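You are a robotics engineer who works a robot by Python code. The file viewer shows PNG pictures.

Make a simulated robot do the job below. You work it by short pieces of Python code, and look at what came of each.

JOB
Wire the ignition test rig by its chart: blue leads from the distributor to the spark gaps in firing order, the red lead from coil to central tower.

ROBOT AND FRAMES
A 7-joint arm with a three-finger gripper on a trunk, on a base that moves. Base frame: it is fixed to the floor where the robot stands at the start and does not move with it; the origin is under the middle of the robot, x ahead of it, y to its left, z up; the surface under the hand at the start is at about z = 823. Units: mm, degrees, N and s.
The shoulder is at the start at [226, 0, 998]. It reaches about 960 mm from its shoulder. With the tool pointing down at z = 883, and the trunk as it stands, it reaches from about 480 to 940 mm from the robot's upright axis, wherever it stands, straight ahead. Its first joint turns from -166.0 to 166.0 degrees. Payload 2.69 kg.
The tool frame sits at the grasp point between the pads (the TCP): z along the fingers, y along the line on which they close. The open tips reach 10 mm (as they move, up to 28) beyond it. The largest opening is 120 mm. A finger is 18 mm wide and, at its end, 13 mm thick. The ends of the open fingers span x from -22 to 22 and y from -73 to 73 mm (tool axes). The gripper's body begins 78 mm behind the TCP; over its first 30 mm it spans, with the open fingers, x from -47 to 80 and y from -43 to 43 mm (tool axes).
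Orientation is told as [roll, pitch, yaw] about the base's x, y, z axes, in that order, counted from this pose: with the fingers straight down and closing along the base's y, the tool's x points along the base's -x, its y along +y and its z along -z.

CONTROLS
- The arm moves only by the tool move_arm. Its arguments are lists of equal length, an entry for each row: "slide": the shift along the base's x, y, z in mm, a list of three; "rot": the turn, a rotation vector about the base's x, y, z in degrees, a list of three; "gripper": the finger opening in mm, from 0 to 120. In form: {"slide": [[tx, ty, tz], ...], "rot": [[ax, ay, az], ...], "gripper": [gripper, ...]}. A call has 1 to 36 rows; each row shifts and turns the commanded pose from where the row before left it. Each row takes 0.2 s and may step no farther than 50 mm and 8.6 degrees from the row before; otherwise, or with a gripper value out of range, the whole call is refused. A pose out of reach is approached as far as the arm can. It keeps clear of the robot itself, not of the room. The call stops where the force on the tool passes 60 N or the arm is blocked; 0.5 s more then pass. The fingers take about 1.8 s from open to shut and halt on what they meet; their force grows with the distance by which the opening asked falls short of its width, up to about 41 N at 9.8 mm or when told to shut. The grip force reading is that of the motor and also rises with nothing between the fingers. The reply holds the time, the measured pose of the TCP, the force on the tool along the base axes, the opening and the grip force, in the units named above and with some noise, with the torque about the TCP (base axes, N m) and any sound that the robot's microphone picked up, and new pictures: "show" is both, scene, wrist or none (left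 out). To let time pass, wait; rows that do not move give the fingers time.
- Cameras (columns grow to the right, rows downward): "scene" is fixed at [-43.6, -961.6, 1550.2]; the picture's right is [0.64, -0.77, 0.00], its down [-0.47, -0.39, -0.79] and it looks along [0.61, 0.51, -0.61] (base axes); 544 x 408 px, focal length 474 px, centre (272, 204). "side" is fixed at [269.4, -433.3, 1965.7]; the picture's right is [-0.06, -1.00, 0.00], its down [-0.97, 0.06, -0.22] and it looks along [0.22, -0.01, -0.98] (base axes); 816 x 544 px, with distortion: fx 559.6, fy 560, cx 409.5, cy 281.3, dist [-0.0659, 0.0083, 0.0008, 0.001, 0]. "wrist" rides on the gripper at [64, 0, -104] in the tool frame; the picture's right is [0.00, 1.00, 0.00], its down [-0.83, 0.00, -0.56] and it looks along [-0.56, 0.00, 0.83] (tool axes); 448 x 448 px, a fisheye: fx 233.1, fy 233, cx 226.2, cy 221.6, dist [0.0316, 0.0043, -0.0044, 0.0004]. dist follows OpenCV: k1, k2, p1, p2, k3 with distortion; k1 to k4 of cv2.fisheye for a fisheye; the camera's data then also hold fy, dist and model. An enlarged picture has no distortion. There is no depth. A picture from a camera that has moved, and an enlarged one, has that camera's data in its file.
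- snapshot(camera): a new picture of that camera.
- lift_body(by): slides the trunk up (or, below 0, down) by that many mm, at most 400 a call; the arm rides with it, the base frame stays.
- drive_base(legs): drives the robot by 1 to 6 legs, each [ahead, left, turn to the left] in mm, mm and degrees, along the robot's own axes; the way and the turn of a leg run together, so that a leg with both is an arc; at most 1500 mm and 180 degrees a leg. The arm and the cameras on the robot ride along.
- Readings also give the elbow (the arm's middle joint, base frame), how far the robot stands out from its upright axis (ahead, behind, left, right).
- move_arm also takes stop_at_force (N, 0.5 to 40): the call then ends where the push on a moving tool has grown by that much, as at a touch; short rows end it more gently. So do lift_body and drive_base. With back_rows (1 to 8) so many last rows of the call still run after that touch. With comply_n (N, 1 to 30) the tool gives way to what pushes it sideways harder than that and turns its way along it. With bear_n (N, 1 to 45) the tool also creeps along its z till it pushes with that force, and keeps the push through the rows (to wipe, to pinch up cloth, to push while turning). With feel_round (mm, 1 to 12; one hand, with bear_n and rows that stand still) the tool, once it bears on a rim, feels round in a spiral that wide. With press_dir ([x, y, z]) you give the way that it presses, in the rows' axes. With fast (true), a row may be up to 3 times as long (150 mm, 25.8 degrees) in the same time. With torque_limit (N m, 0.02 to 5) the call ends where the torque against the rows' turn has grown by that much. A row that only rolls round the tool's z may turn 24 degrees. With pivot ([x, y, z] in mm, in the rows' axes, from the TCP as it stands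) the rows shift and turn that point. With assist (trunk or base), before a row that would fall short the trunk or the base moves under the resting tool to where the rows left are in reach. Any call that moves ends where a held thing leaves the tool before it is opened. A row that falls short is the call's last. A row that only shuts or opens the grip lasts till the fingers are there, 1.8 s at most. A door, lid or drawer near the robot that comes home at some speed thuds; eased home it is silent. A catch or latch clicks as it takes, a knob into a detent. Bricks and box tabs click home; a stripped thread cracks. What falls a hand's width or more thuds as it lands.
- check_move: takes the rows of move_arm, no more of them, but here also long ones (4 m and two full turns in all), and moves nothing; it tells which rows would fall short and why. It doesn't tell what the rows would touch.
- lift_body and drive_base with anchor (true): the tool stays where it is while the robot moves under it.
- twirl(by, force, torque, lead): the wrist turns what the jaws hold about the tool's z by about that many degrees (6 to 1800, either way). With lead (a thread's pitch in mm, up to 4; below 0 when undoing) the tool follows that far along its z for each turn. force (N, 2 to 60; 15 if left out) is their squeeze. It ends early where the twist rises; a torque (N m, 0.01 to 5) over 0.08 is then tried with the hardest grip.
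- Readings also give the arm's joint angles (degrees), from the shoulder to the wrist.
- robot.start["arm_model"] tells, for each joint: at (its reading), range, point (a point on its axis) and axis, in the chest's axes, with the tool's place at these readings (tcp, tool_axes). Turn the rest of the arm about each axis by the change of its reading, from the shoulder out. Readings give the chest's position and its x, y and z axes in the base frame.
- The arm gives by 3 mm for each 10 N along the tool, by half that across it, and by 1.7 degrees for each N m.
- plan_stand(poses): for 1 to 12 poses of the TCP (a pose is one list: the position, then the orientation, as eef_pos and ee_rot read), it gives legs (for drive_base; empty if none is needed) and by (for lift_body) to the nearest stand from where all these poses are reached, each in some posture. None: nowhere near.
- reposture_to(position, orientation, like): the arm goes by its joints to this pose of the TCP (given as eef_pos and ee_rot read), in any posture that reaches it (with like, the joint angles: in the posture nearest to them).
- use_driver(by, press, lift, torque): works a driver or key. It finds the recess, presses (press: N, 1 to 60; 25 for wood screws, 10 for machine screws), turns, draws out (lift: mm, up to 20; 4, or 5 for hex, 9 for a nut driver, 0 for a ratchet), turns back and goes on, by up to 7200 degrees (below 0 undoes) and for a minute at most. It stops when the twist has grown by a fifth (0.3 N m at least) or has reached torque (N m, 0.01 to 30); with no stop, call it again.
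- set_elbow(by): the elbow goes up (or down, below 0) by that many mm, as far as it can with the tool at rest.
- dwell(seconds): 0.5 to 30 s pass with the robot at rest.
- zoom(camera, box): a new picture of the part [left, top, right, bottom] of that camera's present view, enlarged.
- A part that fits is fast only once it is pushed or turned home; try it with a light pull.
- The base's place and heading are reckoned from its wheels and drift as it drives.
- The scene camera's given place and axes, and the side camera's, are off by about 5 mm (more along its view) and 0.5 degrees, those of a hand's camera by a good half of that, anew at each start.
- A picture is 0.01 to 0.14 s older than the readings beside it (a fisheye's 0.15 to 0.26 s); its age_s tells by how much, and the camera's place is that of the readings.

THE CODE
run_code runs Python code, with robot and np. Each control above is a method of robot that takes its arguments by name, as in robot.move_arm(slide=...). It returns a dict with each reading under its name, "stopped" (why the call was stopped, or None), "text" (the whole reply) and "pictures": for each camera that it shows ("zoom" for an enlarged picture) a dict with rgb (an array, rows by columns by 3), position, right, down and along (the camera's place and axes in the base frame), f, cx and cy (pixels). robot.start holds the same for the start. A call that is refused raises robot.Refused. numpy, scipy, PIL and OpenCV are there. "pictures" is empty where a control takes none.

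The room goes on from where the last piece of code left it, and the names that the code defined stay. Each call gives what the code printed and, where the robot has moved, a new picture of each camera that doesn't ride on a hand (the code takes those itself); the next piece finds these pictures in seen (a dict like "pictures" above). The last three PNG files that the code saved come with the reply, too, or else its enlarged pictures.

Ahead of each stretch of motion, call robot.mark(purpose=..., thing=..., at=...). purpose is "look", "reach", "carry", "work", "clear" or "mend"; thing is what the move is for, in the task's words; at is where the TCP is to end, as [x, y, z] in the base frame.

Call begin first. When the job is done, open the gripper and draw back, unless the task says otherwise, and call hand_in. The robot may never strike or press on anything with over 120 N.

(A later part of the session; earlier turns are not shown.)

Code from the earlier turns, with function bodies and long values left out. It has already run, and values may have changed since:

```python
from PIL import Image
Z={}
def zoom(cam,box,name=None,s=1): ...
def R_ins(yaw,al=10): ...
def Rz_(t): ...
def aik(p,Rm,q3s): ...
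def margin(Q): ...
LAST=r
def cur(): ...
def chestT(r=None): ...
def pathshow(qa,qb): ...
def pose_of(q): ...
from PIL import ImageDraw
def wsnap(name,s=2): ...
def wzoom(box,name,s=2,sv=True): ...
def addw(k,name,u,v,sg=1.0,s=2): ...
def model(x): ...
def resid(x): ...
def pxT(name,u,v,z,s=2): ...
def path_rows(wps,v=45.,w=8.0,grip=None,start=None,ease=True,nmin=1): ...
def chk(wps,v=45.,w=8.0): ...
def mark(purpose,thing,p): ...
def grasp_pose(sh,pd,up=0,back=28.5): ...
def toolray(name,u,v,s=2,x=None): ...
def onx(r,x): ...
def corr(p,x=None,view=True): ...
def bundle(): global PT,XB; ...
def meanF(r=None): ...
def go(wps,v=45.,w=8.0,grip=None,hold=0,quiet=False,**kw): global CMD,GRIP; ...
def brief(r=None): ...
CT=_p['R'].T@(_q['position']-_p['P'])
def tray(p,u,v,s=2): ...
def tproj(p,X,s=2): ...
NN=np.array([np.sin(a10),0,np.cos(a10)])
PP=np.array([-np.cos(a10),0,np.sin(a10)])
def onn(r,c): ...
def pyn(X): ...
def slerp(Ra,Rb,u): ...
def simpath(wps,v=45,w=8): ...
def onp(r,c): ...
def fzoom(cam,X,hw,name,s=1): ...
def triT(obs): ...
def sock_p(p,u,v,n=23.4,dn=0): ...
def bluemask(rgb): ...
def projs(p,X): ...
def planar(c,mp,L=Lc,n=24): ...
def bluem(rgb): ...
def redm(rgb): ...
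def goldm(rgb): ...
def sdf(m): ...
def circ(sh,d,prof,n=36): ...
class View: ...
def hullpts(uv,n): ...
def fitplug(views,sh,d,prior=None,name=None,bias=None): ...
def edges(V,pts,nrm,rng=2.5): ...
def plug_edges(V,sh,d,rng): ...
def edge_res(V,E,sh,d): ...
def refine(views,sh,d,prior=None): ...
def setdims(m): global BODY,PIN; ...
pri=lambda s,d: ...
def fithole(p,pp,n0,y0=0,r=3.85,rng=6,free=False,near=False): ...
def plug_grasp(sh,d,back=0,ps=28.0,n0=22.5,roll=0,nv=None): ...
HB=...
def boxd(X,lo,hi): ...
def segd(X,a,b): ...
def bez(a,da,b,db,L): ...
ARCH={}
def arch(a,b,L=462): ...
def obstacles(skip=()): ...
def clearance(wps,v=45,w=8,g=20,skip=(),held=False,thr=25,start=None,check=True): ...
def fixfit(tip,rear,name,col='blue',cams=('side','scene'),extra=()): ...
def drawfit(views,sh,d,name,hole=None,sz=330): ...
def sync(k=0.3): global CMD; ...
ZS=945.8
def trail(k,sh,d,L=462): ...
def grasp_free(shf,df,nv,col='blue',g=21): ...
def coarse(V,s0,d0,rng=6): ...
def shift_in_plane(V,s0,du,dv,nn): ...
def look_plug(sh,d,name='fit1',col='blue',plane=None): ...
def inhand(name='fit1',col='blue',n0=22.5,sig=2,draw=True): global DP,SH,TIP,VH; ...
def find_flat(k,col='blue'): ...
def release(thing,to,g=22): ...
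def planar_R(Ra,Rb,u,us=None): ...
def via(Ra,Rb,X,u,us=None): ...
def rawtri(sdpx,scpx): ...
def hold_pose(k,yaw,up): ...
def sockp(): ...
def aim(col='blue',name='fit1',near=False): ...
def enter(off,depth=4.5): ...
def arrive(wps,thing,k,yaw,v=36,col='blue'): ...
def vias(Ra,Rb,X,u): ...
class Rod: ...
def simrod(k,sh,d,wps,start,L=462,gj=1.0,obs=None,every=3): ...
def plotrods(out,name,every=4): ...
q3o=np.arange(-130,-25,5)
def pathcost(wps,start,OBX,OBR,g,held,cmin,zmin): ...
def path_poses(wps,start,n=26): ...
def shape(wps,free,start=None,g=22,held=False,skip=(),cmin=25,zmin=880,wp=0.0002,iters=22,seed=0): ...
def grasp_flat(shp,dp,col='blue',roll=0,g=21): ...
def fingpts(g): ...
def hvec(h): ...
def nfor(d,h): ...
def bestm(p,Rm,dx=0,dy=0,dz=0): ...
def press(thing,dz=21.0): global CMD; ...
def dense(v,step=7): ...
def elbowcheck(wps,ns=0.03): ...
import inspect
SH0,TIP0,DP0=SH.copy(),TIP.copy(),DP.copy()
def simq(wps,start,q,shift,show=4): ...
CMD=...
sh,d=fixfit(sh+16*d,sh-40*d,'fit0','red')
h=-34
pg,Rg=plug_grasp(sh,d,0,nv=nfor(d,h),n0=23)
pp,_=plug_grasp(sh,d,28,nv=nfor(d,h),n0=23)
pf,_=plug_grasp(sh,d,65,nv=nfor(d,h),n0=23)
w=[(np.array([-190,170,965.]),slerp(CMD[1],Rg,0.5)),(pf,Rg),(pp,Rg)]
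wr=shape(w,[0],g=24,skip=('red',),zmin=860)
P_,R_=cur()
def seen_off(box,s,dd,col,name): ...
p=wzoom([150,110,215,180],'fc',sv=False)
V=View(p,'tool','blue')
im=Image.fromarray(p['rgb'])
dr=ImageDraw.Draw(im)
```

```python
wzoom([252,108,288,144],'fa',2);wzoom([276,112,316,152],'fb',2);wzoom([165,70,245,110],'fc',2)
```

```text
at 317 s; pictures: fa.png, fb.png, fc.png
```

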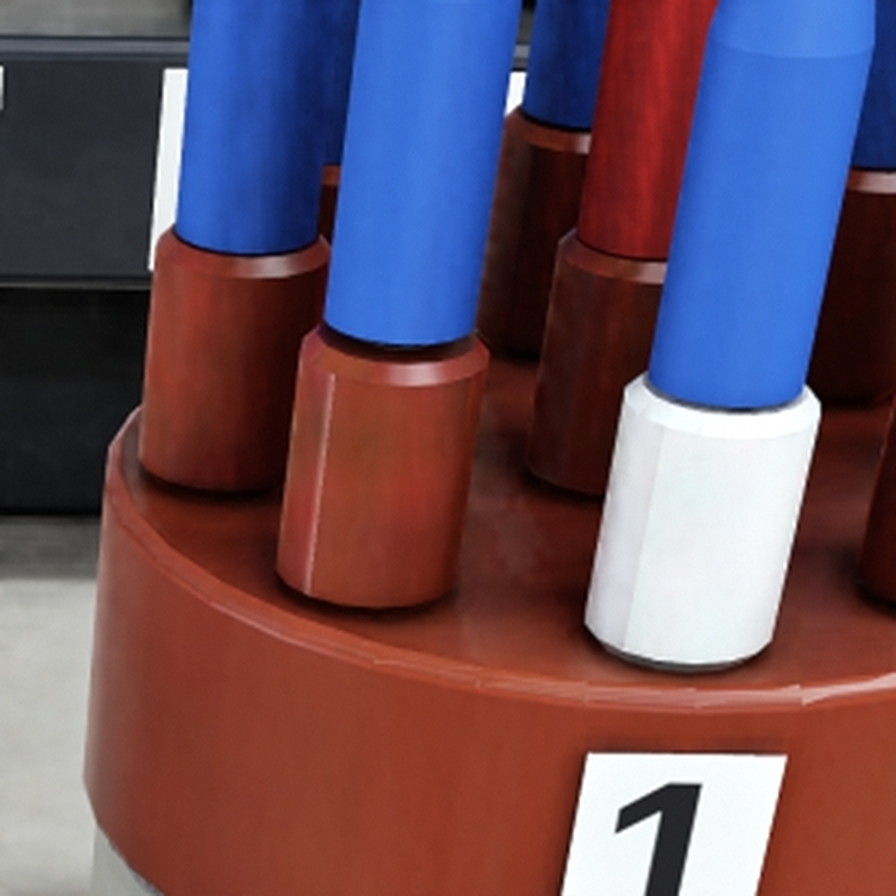

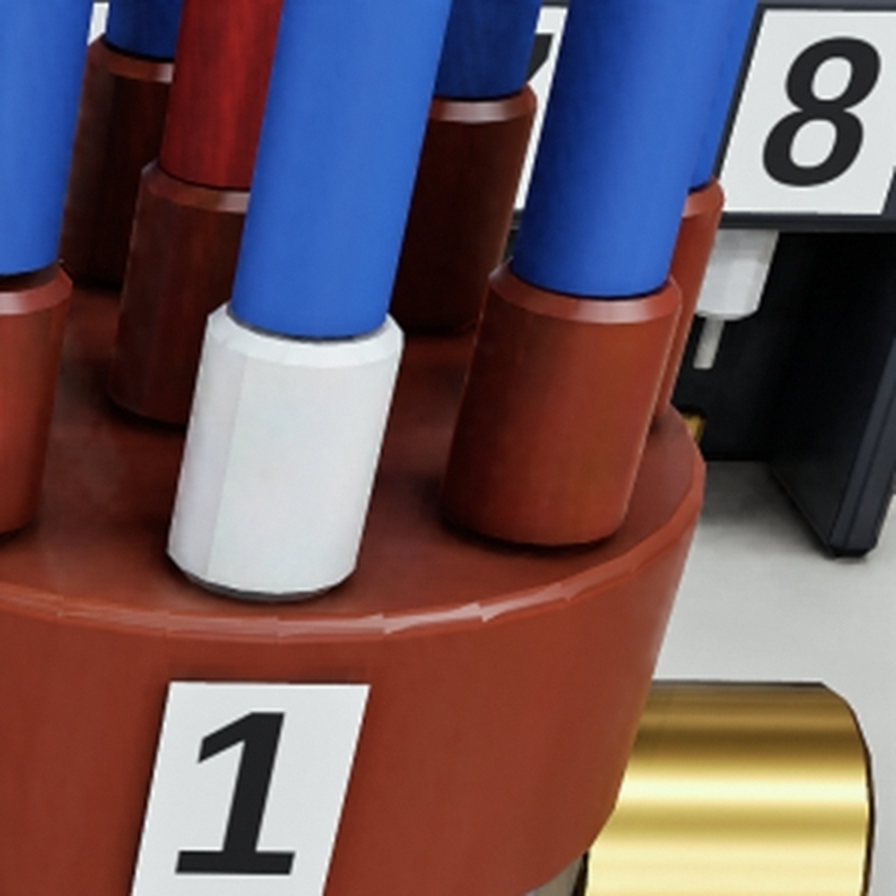

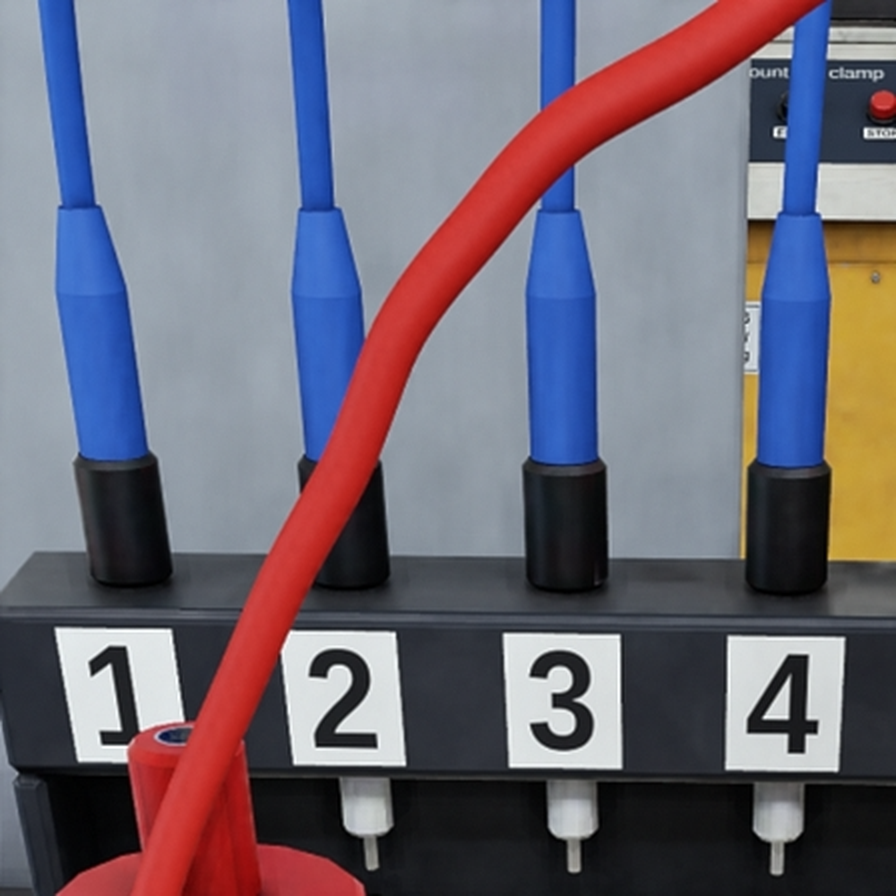

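```python
wzoom([245,70,330,112],'fa',2)
zoom('scene',[290,345,380,408],'fb',2);zoom('scene',[415,290,515,400],'fc',2)
```

```text
at 317 s; pictures: fa.png, fb.png, fc.png
```

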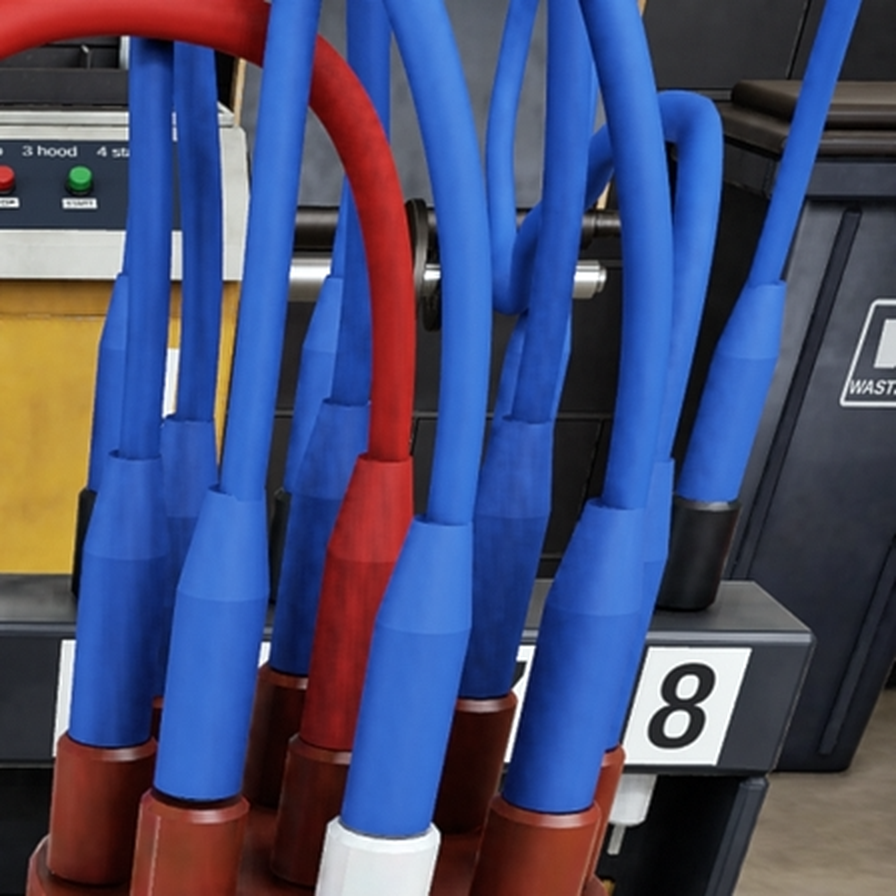

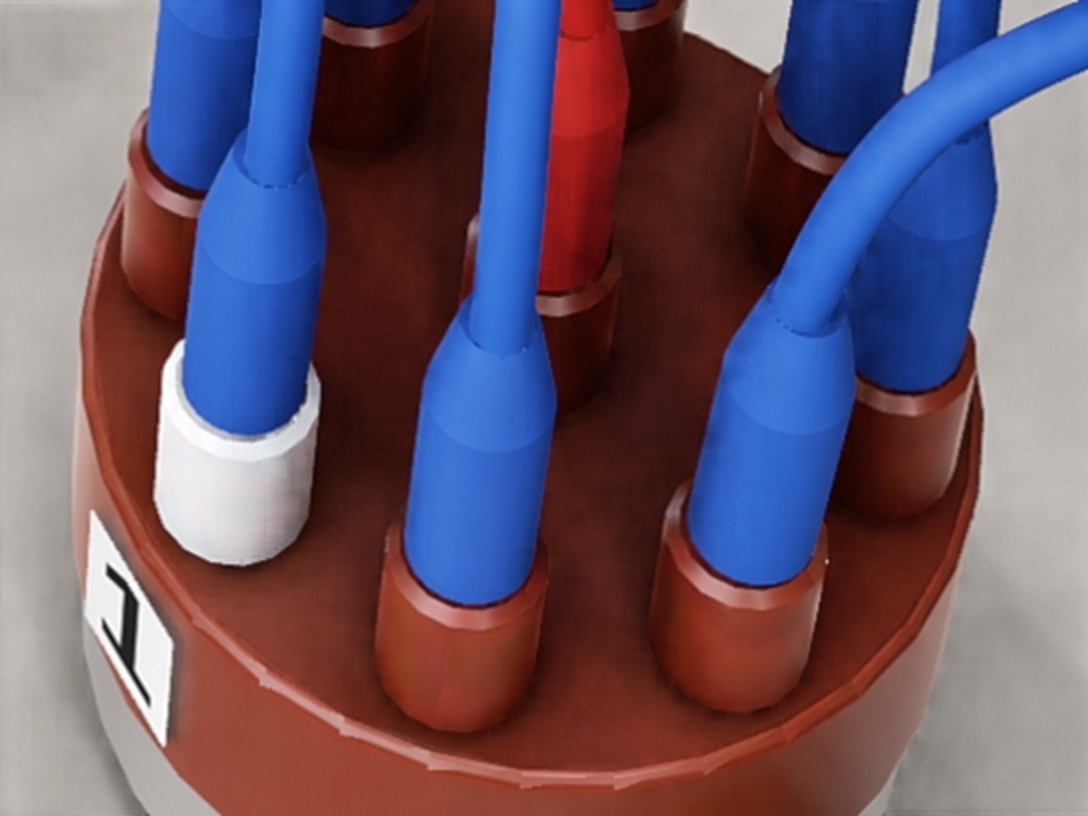

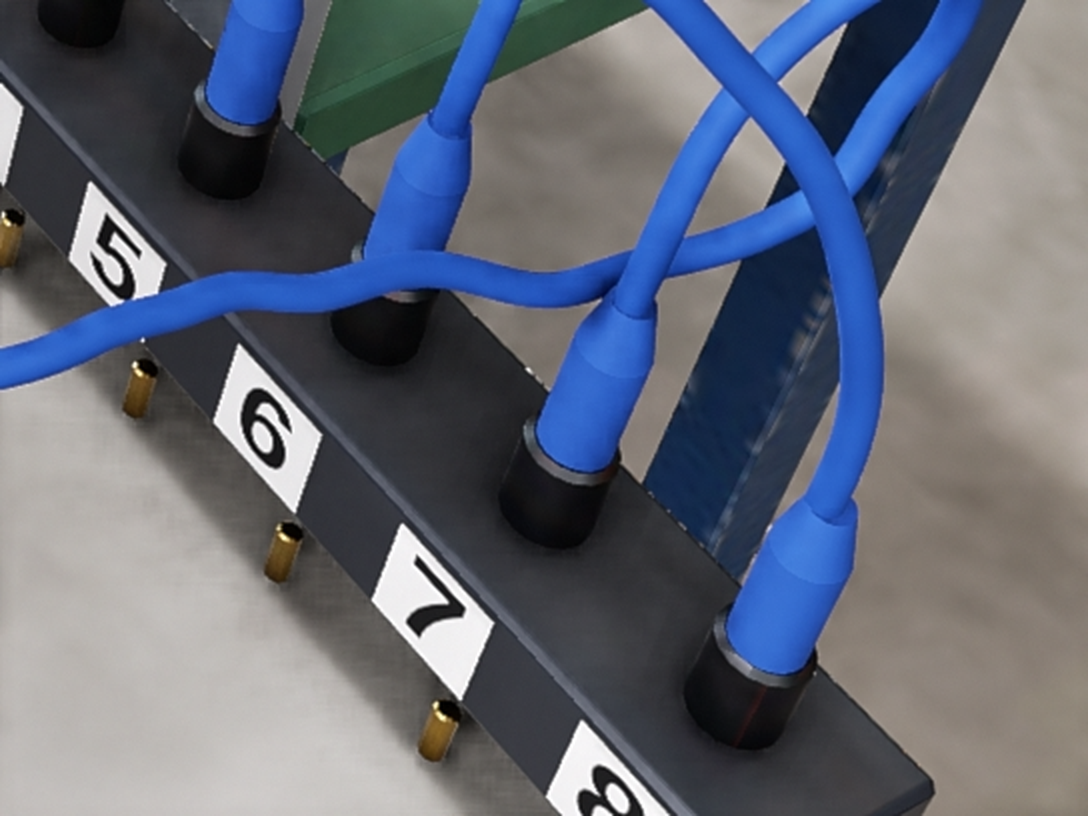

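```python
for k in PT: print(k,PT[k])
print(pyn(SH0),pyn(TIP0))
def seat_pose(k,yaw,up=0,back=0,al=10):
    Rm=R_ins(yaw,al);return np.array([PT[k][0],PT[k][1],ZS+up])-Rm@(28*PP+22.5*NN)-back*hvec(yaw),Rm
for yaw in(-60,-55,-50,-45,-40,-35,-30):
    p,Rm=seat_pose('T8',yaw,1)
    o={}
    for g in(15,21):
        X=p+fingpts(g)@Rm.T
        o[g]=[round(min(boxd((np.array([PT[k]+[0,0,z] for z in(4,12,20,28,38)])-p)@Rm,*HB['fing'](g)))-7.5,1) for k in('T1','T4','TC')]
    print(yaw,p.round(),o,bestm(p,Rm),bestm(*seat_pose('T8',yaw,1,45)))
```

```text
T1 [-44.2   2.7 944.8]
T8 [-31.9  33.2 944.8]
T4 [ -1.6  46.1 944.8]
T3 [ 28.9  33.8 944.8]
T6 [ 41.8   3.5 944.8]
T5 [ 29.5 -27.  944.8]
T7 [ -0.8 -39.9 944.8]
T2 [-31.3 -27.6 944.8]
TC [ -1.2   3.1 944.8]
C [ -2.9 178.2 944.7]
G1 [186.4 230.2 944.9]
G2 [186.9 180.2 944.9]
G3 [187.4 130.2 944.9]
G4 [187.9  80.2 944.9]
G5 [188.4  30.2 944.9]
G6 [188.9 -19.8 944.9]
G7 [189.4 -69.7 944.9]
G8 [ 189.9 -119.7  944.9]
R0 [-100.8  412.6  830.7]
R1 [-76.3 330.6 830.7]
R2 [-12.2 329.6 830.7]
R3 [ 20.4 334.  830.7]
R4 [ 60.8 332.5 830.7]
R5 [100.1 334.4 830.7]
R6 [134.4 322.7 830.7]
R7 [184.  342.5 830.7]
R8 [217.  332.8 830.7]
[28.  -0.2 22.5] [44.1 -0.2 22.3]
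-60 [-43.  53. 975.] {15: [np.float64(6.8), np.float64(4.7), np.float64(26.6)], 21: [np.float64(6.0), np.float64(1.7), np.float64(26.6)]} 11 14
-55 [-45.  52. 975.] {15: [np.float64(5.5), np.float64(4.2), np.float64(27.4)], 21: [np.float64(4.2), np.float64(1.2), np.float64(27.4)]} 7 7
-50 [-46.  50. 975.] {15: [np.float64(4.6), np.float64(3.8), np.float64(27.9)], 21: [np.float64(2.7), np.float64(0.9), np.float64(27.9)]} 5 6
-45 [-48.  49. 975.] {15: [np.float64(4.0), np.float64(3.9), np.float64(28.1)], 21: [np.float64(1.5), np.float64(1.3), np.float64(28.1)]} 3 3
-40 [-49.  48. 975.] {15: [np.float64(3.8), np.float64(4.4), np.float64(28.0)], 21: [np.float64(1.0), np.float64(2.4), np.float64(28.0)]} 0 0
-35 [-50.  46. 975.] {15: [np.float64(4.1), np.float64(5.3), np.float64(27.5)], 21: [np.float64(1.1), np.float64(3.8), np.float64(27.5)]} 0 0
-30 [-51.  44. 975.] {15: [np.float64(4.6), np.float64(6.5), np.float64(26.8)], 21: [np.float64(1.6), np.float64(5.5), np.float64(26.8)]} 4 4
at 317 s; pictures: none, as the robot has not moved
```

```python
c,Rh=chestT()
def fclr(p,Rm,g,k):
    X=(np.array([PT[k]+[0,0,z] for z in range(0,30,3)]+[PT[k]+[0,0,z] for z in (34,40)]+[PT[k]-[0,0,z] for z in (2,8)])-p)@Rm;rr=np.array([7.6]*10+[6,4.5,9.5,9.5])
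    ds=[]
    for xs,sg in(((4,22),1),((-22,-4),1),((-9,9),-1)):
        for (t,z0,z1) in((10,20,27.3),(13,-15,22),(21,-32,-12)):
            ys=sorted([sg*g/2,sg*(g/2+t)]);ds.append((boxd(X,[xs[0],ys[0],z0],[xs[1],ys[1],z1])-rr).min())
    return round(float(min(ds)),1)
p,Rm=seat_pose('T1',2,0);print('T1 as done',[[fclr(p,Rm,g,k) for k in('T8','T2')] for g in(15.4,20)])
for yaw in(-70,-65,-60,-55,-45,-35,-30,-25,-20,-15,-10):
    p,Rm=seat_pose('T8',yaw,1)
    Q,E=aik(Rh.T@(p-c),Rh.T@Rm,q3o);m=margin(Q[0]);i=m.argmax()
    print(yaw,[[fclr(p,Rm,g,k) for k in('T1','T4')] for g in(15.4,21)],m.max().round(),Q[0][i].round().astype(int).tolist(),'q3=-70:',Q[0][12].round().astype(int).tolist())
```

```text
T1 as done [[7.3, 7.1], [5.5, 5.1]]
-70 [[12.4, 4.6], [11.9, 1.8]] 22.0 [4, 47, -30, 98, 142, 85, 41] q3=-70: [27, 71, -70, 98, 171, 98, 69]
-65 [[11.0, 4.7], [10.3, 2.0]] 17.0 [7, 45, -30, 102, 147, 82, 38] q3=-70: [31, 70, -70, 102, 173, 93, 68]
-60 [[9.8, 5.2], [8.7, 2.7]] 11.0 [9, 44, -30, 105, 153, 79, 34] q3=-70: [34, 69, -70, 105, 175, 88, 66]
-55 [[8.8, 6.1], [7.3, 3.8]] 8.0 [39, 113, -105, 107, -156, 74, 108] q3=-70: [37, 68, -70, 107, 178, 83, 64]
-45 [[7.4, 7.3], [5.1, 4.9]] 4.0 [44, 120, -110, 110, -160, 60, 115] q3=-70: [44, 67, -70, 110, -175, 72, 59]
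-35 [[6.4, 8.6], [4.2, 7.0]] -1.0 [54, 87, -85, 111, -165, 54, 75] q3=-70: [49, 67, -70, 111, -166, 60, 52]
-30 [[5.6, 9.6], [3.1, 8.3]] 4.0 [52, 67, -70, 110, -160, 53, 48] q3=-70: [52, 67, -70, 110, -160, 53, 48]
-25 [[5.0, 10.7], [2.4, 9.9]] 12.0 [52, 62, -65, 109, -152, 50, 35] q3=-70: [54, 68, -70, 109, -153, 48, 42]
-20 [[4.6, 12.0], [1.8, 11.6]] 21.0 [51, 59, -60, 107, -143, 48, 22] q3=-70: [56, 68, -70, 107, -144, 42, 34]
-15 [[4.1, 13.4], [1.6, 13.3]] 31.0 [55, 64, -65, 105, -133, 41, 19] q3=-70: [57, 69, -70, 105, -134, 37, 25]
-10 [[3.8, 14.9], [1.1, 14.9]] 43.0 [58, 70, -70, 102, -121, 34, 13] q3=-70: [58, 70, -70, 102, -121, 34, 13]
at 317 s; pictures: none, as the robot has not moved
```

```python
PT_off=np.array([0.7,1.2,0])
p8,R8=seat_pose('T8',-25,1.2);p8=p8+PT_off
pre8=p8-28*R8@NN
w8=[(p8-75*hvec(-25)+[0,0,3],R8),(pre8,R8)]
clearance(w8,g=21,skip=('red','a8','plugT8'));elbowcheck(w8)
mark('mend','blue plug of lead 8 standing proud in its tower',p8)
r=go(w8,v=36,grip=23,hold=2);sync()
s8=np.array([PT['T8'][0],PT['T8'][1],ZS+1.2])+PT_off
p=wzoom([166,135,286,255],'wl',2)
```

```text
clear [('plugT1', (17, 'fing', 1.0)), ('T8', (19, 'fing', 1.0)), ('T1', (23, 'fing', 1.0))] ik 0.0 11 [  45.   48.  -50.  115. -153.   60.   19.]
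6 rows: every row is in reach
arm to bench (180, 1.0, array([-552.,  190.,  772.]))
t 318.7 T [-78.2  56.5 976.3] F [ 1.  -0.   0.3] open 22.9 0.1 q [44, 47, -48, 115, -153, 60, 18] el [-550, 191, 768] stop None
    meas-cmd [-1.2  0.7  1.3] [ 0.3  0.1 -0.1]
at 319 s; pictures: scene, side, wl.png
```

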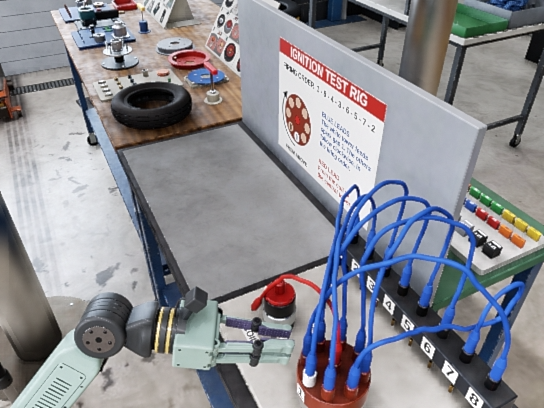

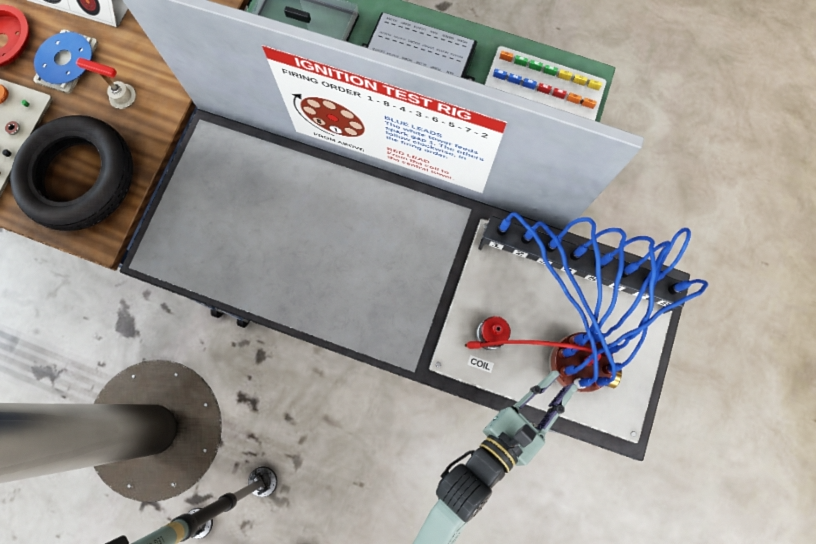

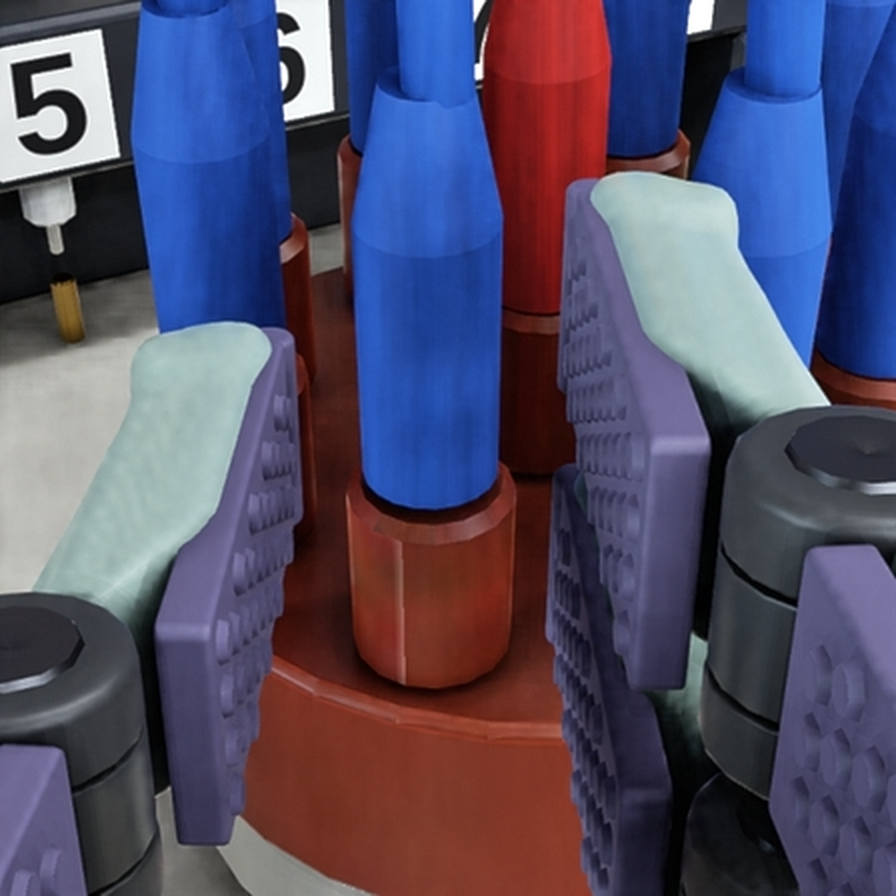

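```python
V=View(Z['wl'],'tool','blue');P_,R_=CMD
from scipy.optimize import least_squares
# hand-picked outline points (896-px picture): tower's top rim left/right, front; tower foot front
def ring(c,r,n=180): t=np.linspace(0,2*np.pi,n);return np.c_[c[0]+r*np.cos(t),c[1]+r*np.sin(t),0*t+c[2]]
def ext(c,r):
    uv=V.pr((ring(c,r)-P_)@R_)*2;return uv[:,0].min(),uv[:,0].max(),uv[:,1].max()
print('expected plug foot',np.round(ext(s8,7.5)),'seen 363 499 510')
print('expected tower rim',np.round(ext(s8-[0,0,1.2+1.5],9.5)),'seen 346 516 543')
f=lambda x:np.array(ext(s8+[x[0],x[1],0],7.5))-[363,499,510]
x=least_squares(f,[0,0]).x;print(x,f(x), 'along/lateral',x@hvec(-25)[:2],x@hvec(65)[:2])
```

```text
expected plug foot [363. 500. 517.] seen 363 499 510
expected tower rim [345. 518. 548.] seen 346 516 543
[ 1.1 -0.4] [-0.5  0.5 -0. ] along/lateral 1.1318787923262121 0.07091712005200645
at 319 s; pictures: none, as the robot has not moved
```

```python
p8b=p8+0.8*hvec(-25)-[0,0,0.8]
r=go([(p8b,R8)],v=10,grip=19.8,hold=1)
if not r['stopped'] and np.linalg.norm(meanF())<4:
    go([(p8b,R8)],grip=0,hold=2)
    F0=meanF();wzoom([191,205,261,265],'wd',0.9)
    if np.linalg.norm(F0)<9:
        mark('mend','press home the blue plug of lead 8',CMD[0]-[0,0,1.5]);lat=np.clip(0.25*F0[:2],-1,1)
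        z0=cur()[0][2]
        r=go([(CMD[0]+[lat[0],lat[1],-11.5],None)],v=3.0,stop_at_force=32,hold=2)
        wzoom([191,205,261,265],'we',0.9)
```

```text
t 319.7 T [-51.   43.7 974.6] F [ 0.1  0.1 -0.4] open 19.9 0.0 q [41, 49, -48, 109, -153, 58, 18] el [-533, 185, 779] stop None
    meas-cmd [-0.1  0.1  0.4] [ 0.3  0.1 -0.2]
t 321.1 T [-51.1  43.6 974.6] F [ 0.1  0.  -0.1] open 14.6 40.9 q [41, 50, -48, 109, -153, 58, 18] el [-534, 187, 784] stop None
    meas-cmd [-0.2  0.1  0.4] [-0.2  0.2 -0. ]
t 322.7 T [-51.7  43.7 972.8] F [ 2.9 -1.2 16. ] open 14.6 40.7 q [41, 48, -48, 110, -154, 55, 17] el [-535, 191, 775] stop None
    meas-cmd [-0.8  0.1 10.1] [-0.7 -1.3  0.1]
at 323 s; pictures: scene, side, wd.png, we.png
```

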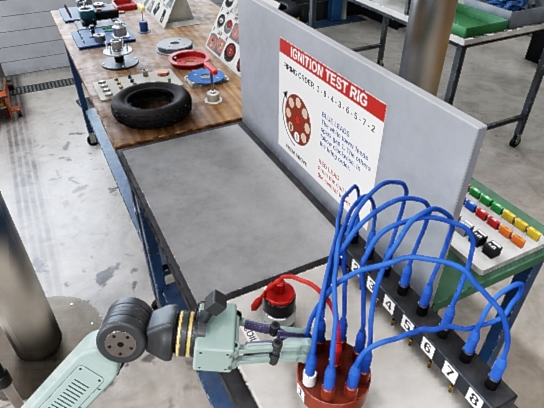

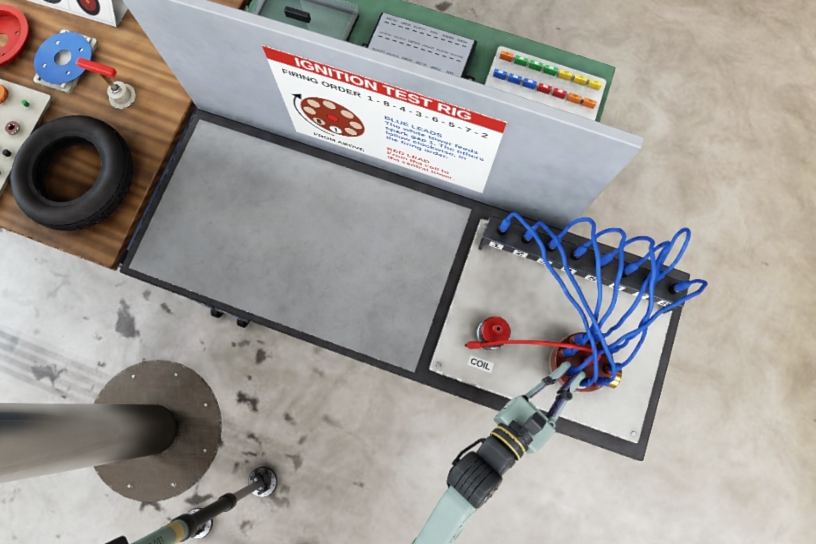

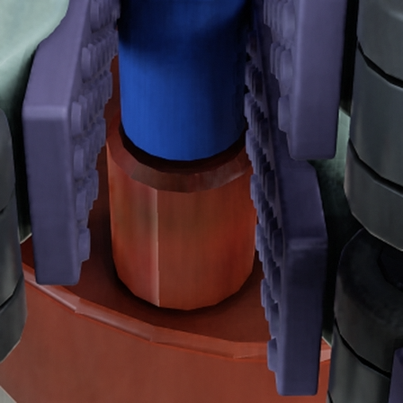

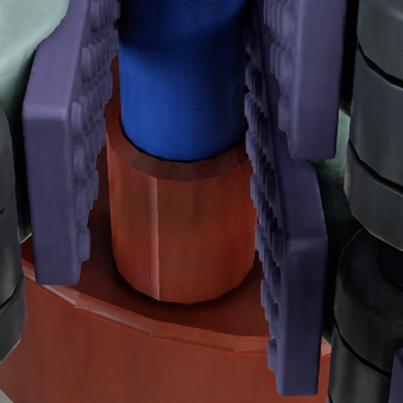

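```python
r=go([(CMD[0]+[0.3,0,-5.5],None)],v=2.8,stop_at_force=16,hold=2)
wzoom([191,205,261,265],'wf',0.9)
im=Image.new('RGB',(1344,448))
for i,k in enumerate(('wd','we','wf')): im.paste(Image.fromarray(Z[k]['rgb']),(448*i,0))
im.save('wf.png')
```

```text
t 323.7 T [-52.1  44.  972.4] F [ 4.7 -2.  26. ] open 14.6 41.2 q [41, 47, -48, 110, -155, 54, 17] el [-539, 198, 772] stop None
    meas-cmd [-1.5  0.4 15.2] [-1.1 -2.   0.2]
at 324 s; pictures: scene, side, wf.png
```

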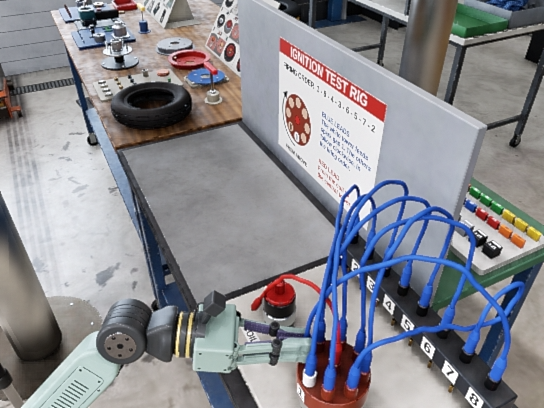

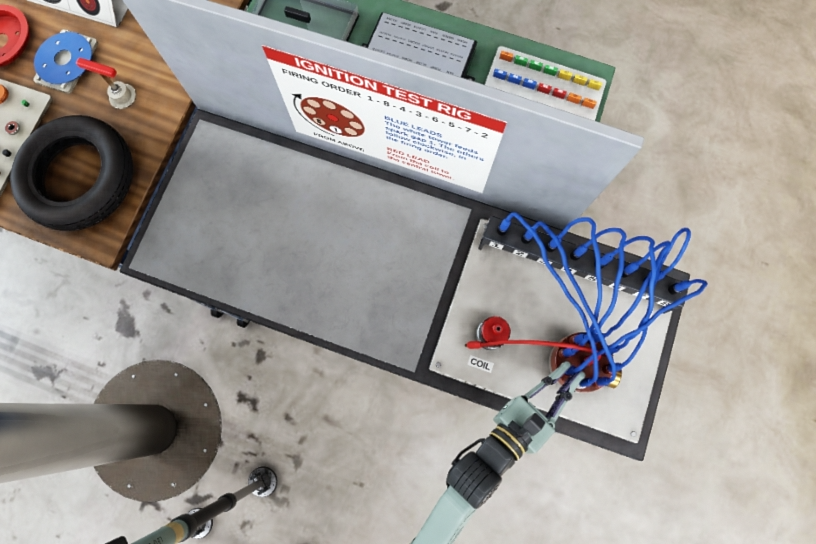

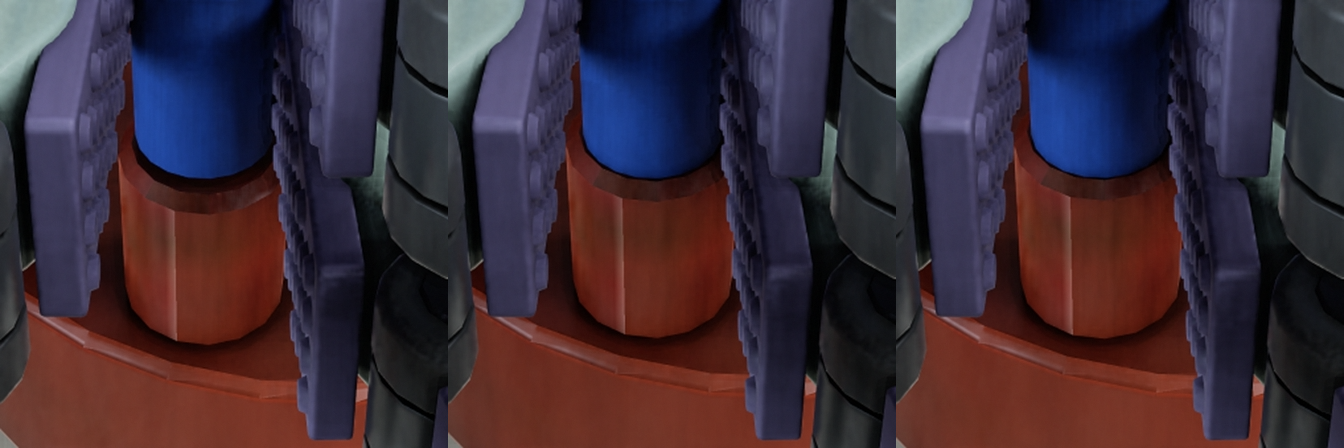

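```python
mark('work','light pull on the blue plug of lead 8',cur()[0])
r=go([(CMD[0]+[-0.3,0,17.4],None)],v=7,hold=2)
wzoom([191,205,261,265],'wg',sv=False)
im=Image.new('RGB',(1344,448))
for i,k in enumerate(('wd','wf','wg')): im.paste(Image.fromarray(Z[k]['rgb']),(448*i,0))
im.save('wf.png')
```

```text
t 325.3 T [-51.6  44.  972.4] F [-1.   0.5  0.2] open 14.6 40.6 q [41, 49, -48, 109, -153, 58, 18] el [-533, 187, 778] stop None
    meas-cmd [-0.7  0.4 -2.2] [0.3 0.5 0.1]
at 325 s; pictures: scene, side, wf.png
```

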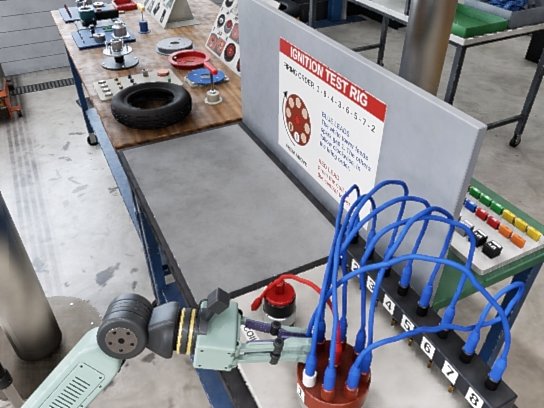

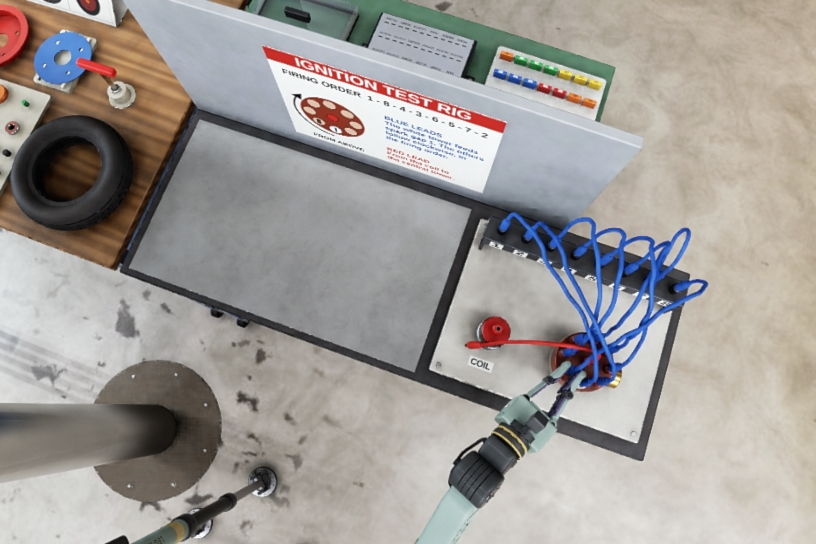

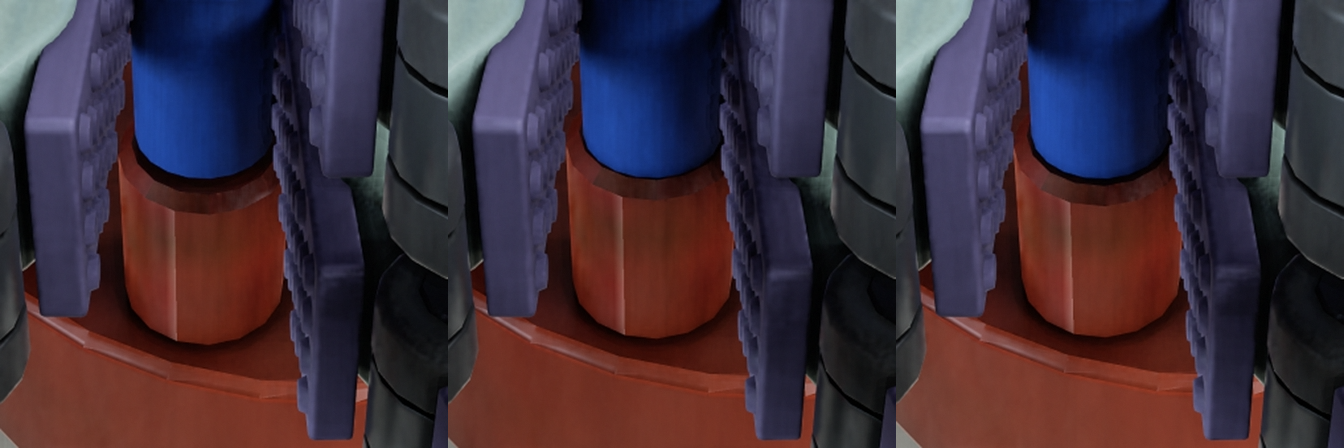

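```python
r=go([(CMD[0]+[0,0,2.0],None)],v=4,hold=2)
wzoom([191,205,261,265],'wi',sv=False)
im=Image.new('RGB',(1344,448))
for i,k in enumerate(('wd','wg','wi')): im.paste(Image.fromarray(Z[k]['rgb']),(448*i,0))
im.save('wf.png')
```

```text
t 326.0 T [-51.4  43.8 972.7] F [-2.5  1.4 -3.3] open 14.6 40.7 q [41, 50, -48, 109, -153, 58, 18] el [-534, 187, 782] stop None
    meas-cmd [-0.5  0.2 -3.9] [0.5 0.8 0.1]
at 326 s; pictures: scene, side, wf.png
```

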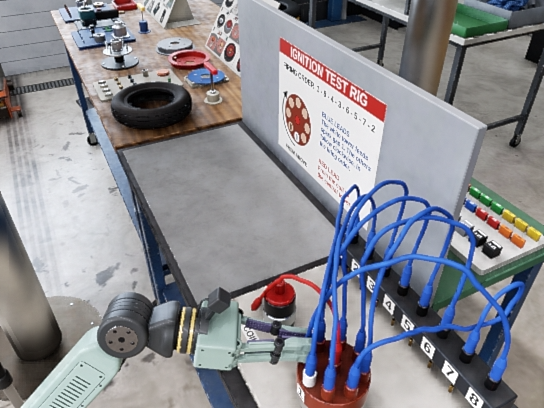

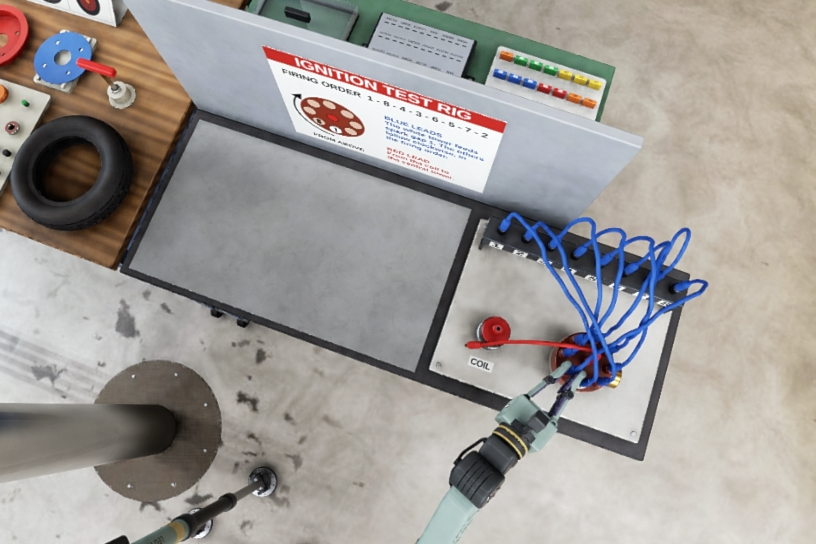

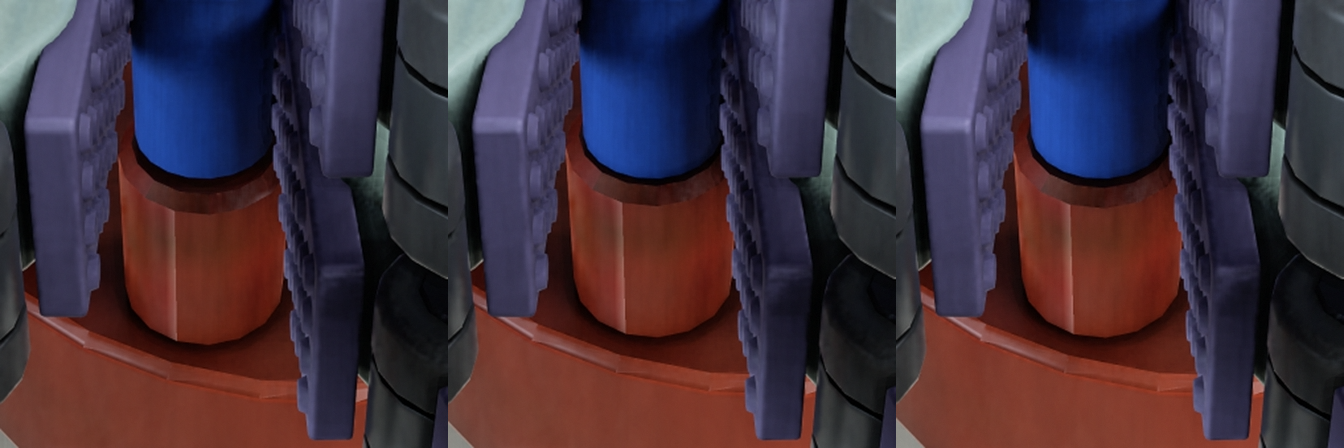

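```python
P2=CMD[0]-32*hvec(-25)+[0,0,1]
mark('clear','blue plug of lead 8',P2)
go([(CMD[0]+[0,0,-2.2],None)],grip=19.8,hold=1)
r=go([(P2,None)],v=16,hold=2);sync()
wzoom([186,165,266,245],'wl',2)
print(ARCH['red'].round()[::2])
off8=PT_off+0.8*hvec(-25)
sh,d=fixfit(sh+16*d,sh-40*d,'fit0','red');RED=(sh,d)
for h in(-28,-32,-36):
    pg,Rg=plug_grasp(sh,d,0,nv=nfor(d,h),n0=23);X=pg+fingpts(21)@Rg.T;rr=np.where(X[:,2]<880,29.7,27.7)
    print(h,(np.hypot(X[:,0]-PT['C'][0],X[:,1]-PT['C'][1])-rr).min().round(1),X[:,2].min().round())
```

```text
t 327.5 T [-51.1  44.1 972.9] F [-1.6 -0.1 -0.4] open 19.7 0.0 q [41, 49, -48, 109, -154, 57, 18] el [-535, 185, 780] stop None
    meas-cmd [-0.3  0.5 -1.5] [ 0.1 -0.1 -0.1]
t 328.6 T [-81.3  57.3 976.6] F [-0.4  0.6  0.2] open 19.7 0.1 q [45, 47, -49, 115, -153, 60, 18] el [-551, 191, 769] stop None
    meas-cmd [-1.4  0.2 -1. ] [ 0.1 -0.1  0.2]
[[  -1.    3.  989.]
 [  -1.    4. 1007.]
 [  -2.    7. 1022.]
 [  -3.   12. 1033.]
 [  -4.   18. 1041.]
 [  -5.   26. 1047.]
 [  -7.   35. 1049.]
 [  -9.   45. 1049.]
 [ -10.   56. 1047.]
 [ -13.   68. 1042.]
 [ -15.   80. 1035.]
 [ -17.   93. 1026.]
 [ -19.  106. 1016.]
 [ -22.  119. 1004.]
 [ -24.  132.  990.]
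 [ -26.  145.  976.]
 [ -28.  157.  960.]
 [ -30.  168.  944.]
 [ -32.  179.  926.]
 [ -34.  189.  909.]
 [ -39.  216.  851.]
 [ -38.  208.  869.]
 [ -36.  199.  887.]]
shoulder [-38.2 211.7 860.6] dir [-0.078, 0.427, -0.901] az 100 pitch 64 res 0.06
-28 3.2 855.0
-32 4.1 856.0
-36 5.0 856.0
at 329 s; pictures: scene, side, wl.png, fit0.png
```

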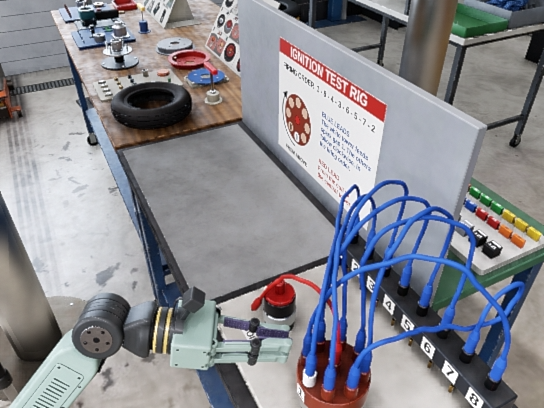

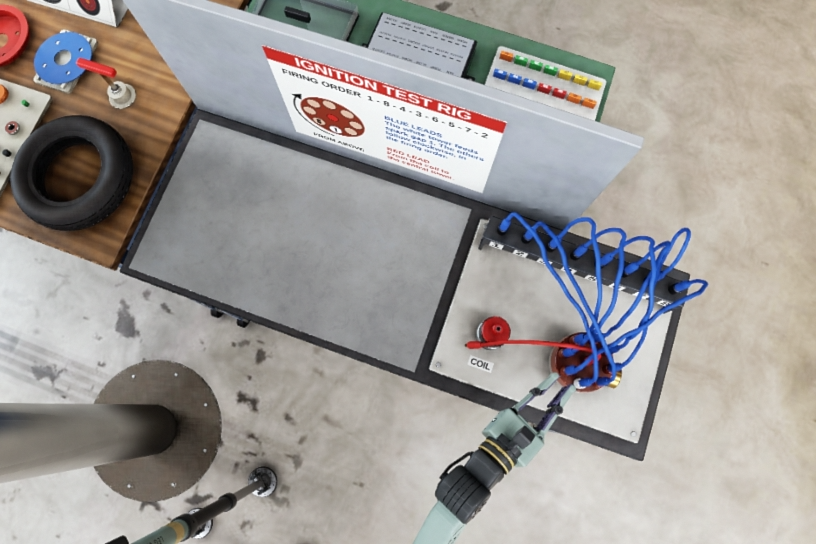

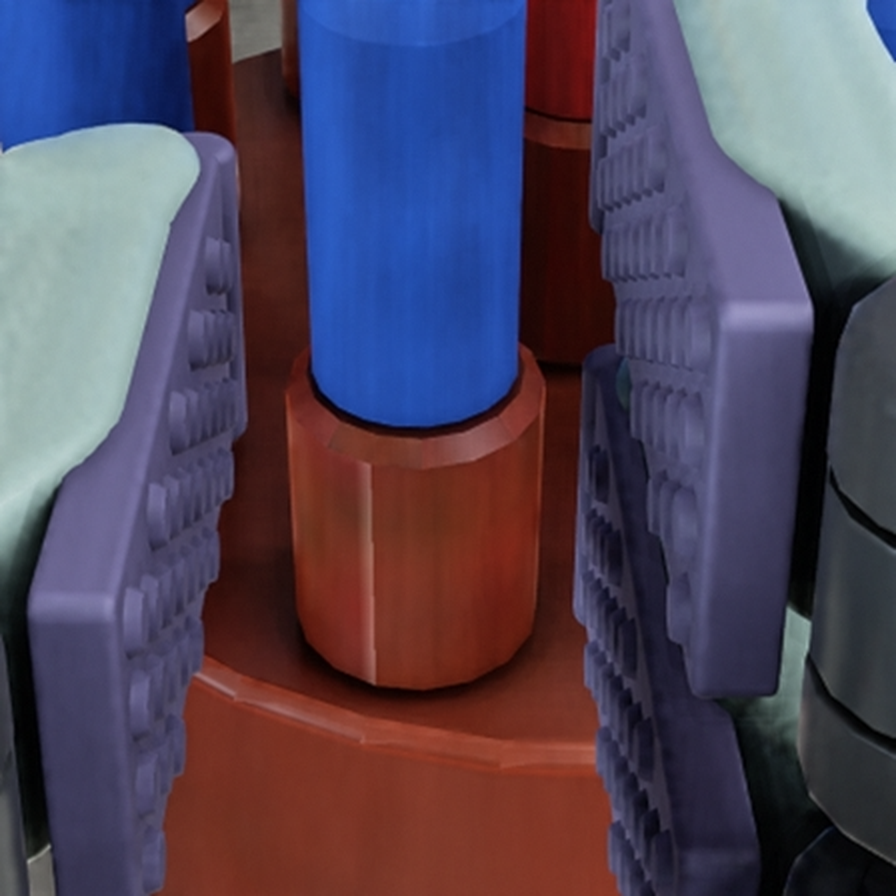

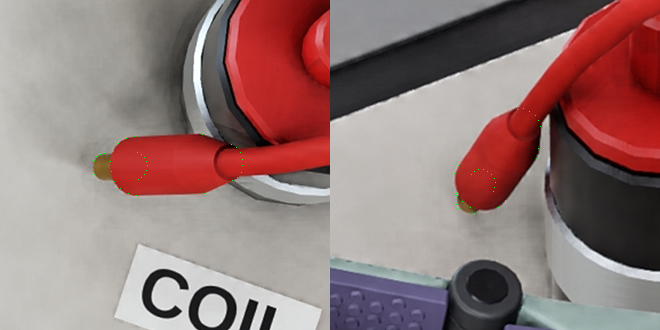

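```python
h=-32;ODO=np.array([1.0,0.5,0]);shf=sh+ODO;nvr=nfor(d,h)
pg,Rg=plug_grasp(shf,d,0,nv=nvr,n0=23);pp,_=plug_grasp(shf,d,28,nv=nvr,n0=23);pf,_=plug_grasp(shf,d,46,nv=nvr,n0=23)
w=[(np.array([-112,130,955.]),slerp(CMD[1],Rg,0.45)),(pf+[0,-8,0],Rg),(pp,Rg)]
wr=shape(w,[0],g=24,zmin=860,cmin=28)
clearance(wr,v=36,g=24,thr=35);elbowcheck(wr)
simq(wr+[(pg,Rg)],CMD,LAST['joint angles'],0,3)
rows,ps=path_rows(wr+[(pg,Rg)],36,8,None,CMD);print(robot.check_move(**rows)['text'])
```

```text
cost 6.0 -> 5.9 [([-101.0, 132.0, 953.0], [0.8, -0.4, -0.3])]
clear [('red', (16, 'fing', 1.0)), ('plugT8', (17, 'fing', 0.0)), ('plugT1', (20, 'fing', 0.0)), ('a8', (20, 'fing', 0.0)), ('coil', (21, 'fing', 1.0)), ('T8', (23, 'fing', 0.0)), ('T1', (26, 'fing', 0.0)), ('a1', (29, 'fing', 0.0))] ik 3.4 0 [  35.   49.  -62.  129. -164.   91.   60.]
8 rows: every row is in reach
arm to bench (159, 1.0, array([-502.,  201.,  776.]))
   0 [-80.  57. 977.] [45, 47, -49, 115, -153, 60, 18] 11 0.0 [-551.  192.  770.]
   3 [-93.  90. 967.] [44, 46, -49, 121, -155, 69, 25] 9 0.0 [-548.  199.  762.]
   6 [-100.  123.  956.] [42, 45, -50, 126, -158, 77, 32] 6 0.0 [-541.  204.  759.]
   9 [-100.  159.  944.] [40, 45, -52, 129, -161, 84, 39] 3 0.0 [-528.  209.  757.]
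   12 [-97. 200. 931.] [36, 45, -55, 131, -164, 90, 48] 0 1.2 [-512.  214.  758.]
   15 [-90. 223. 916.] [35, 48, -59, 131, -164, 93, 57] 0 1.6 [-504.  207.  768.]
   18 [-63. 219. 898.] [36, 51, -63, 126, -164, 88, 61] 0 2.8 [-502.  196.  783.]
   19 [-54. 212. 893.] [36, 52, -64, 124, -164, 86, 62] 0 0.8 [-503.  193.  786.]
 min margin 0 err 4.3
every row is in reach
at 329 s; pictures: scene, side
```

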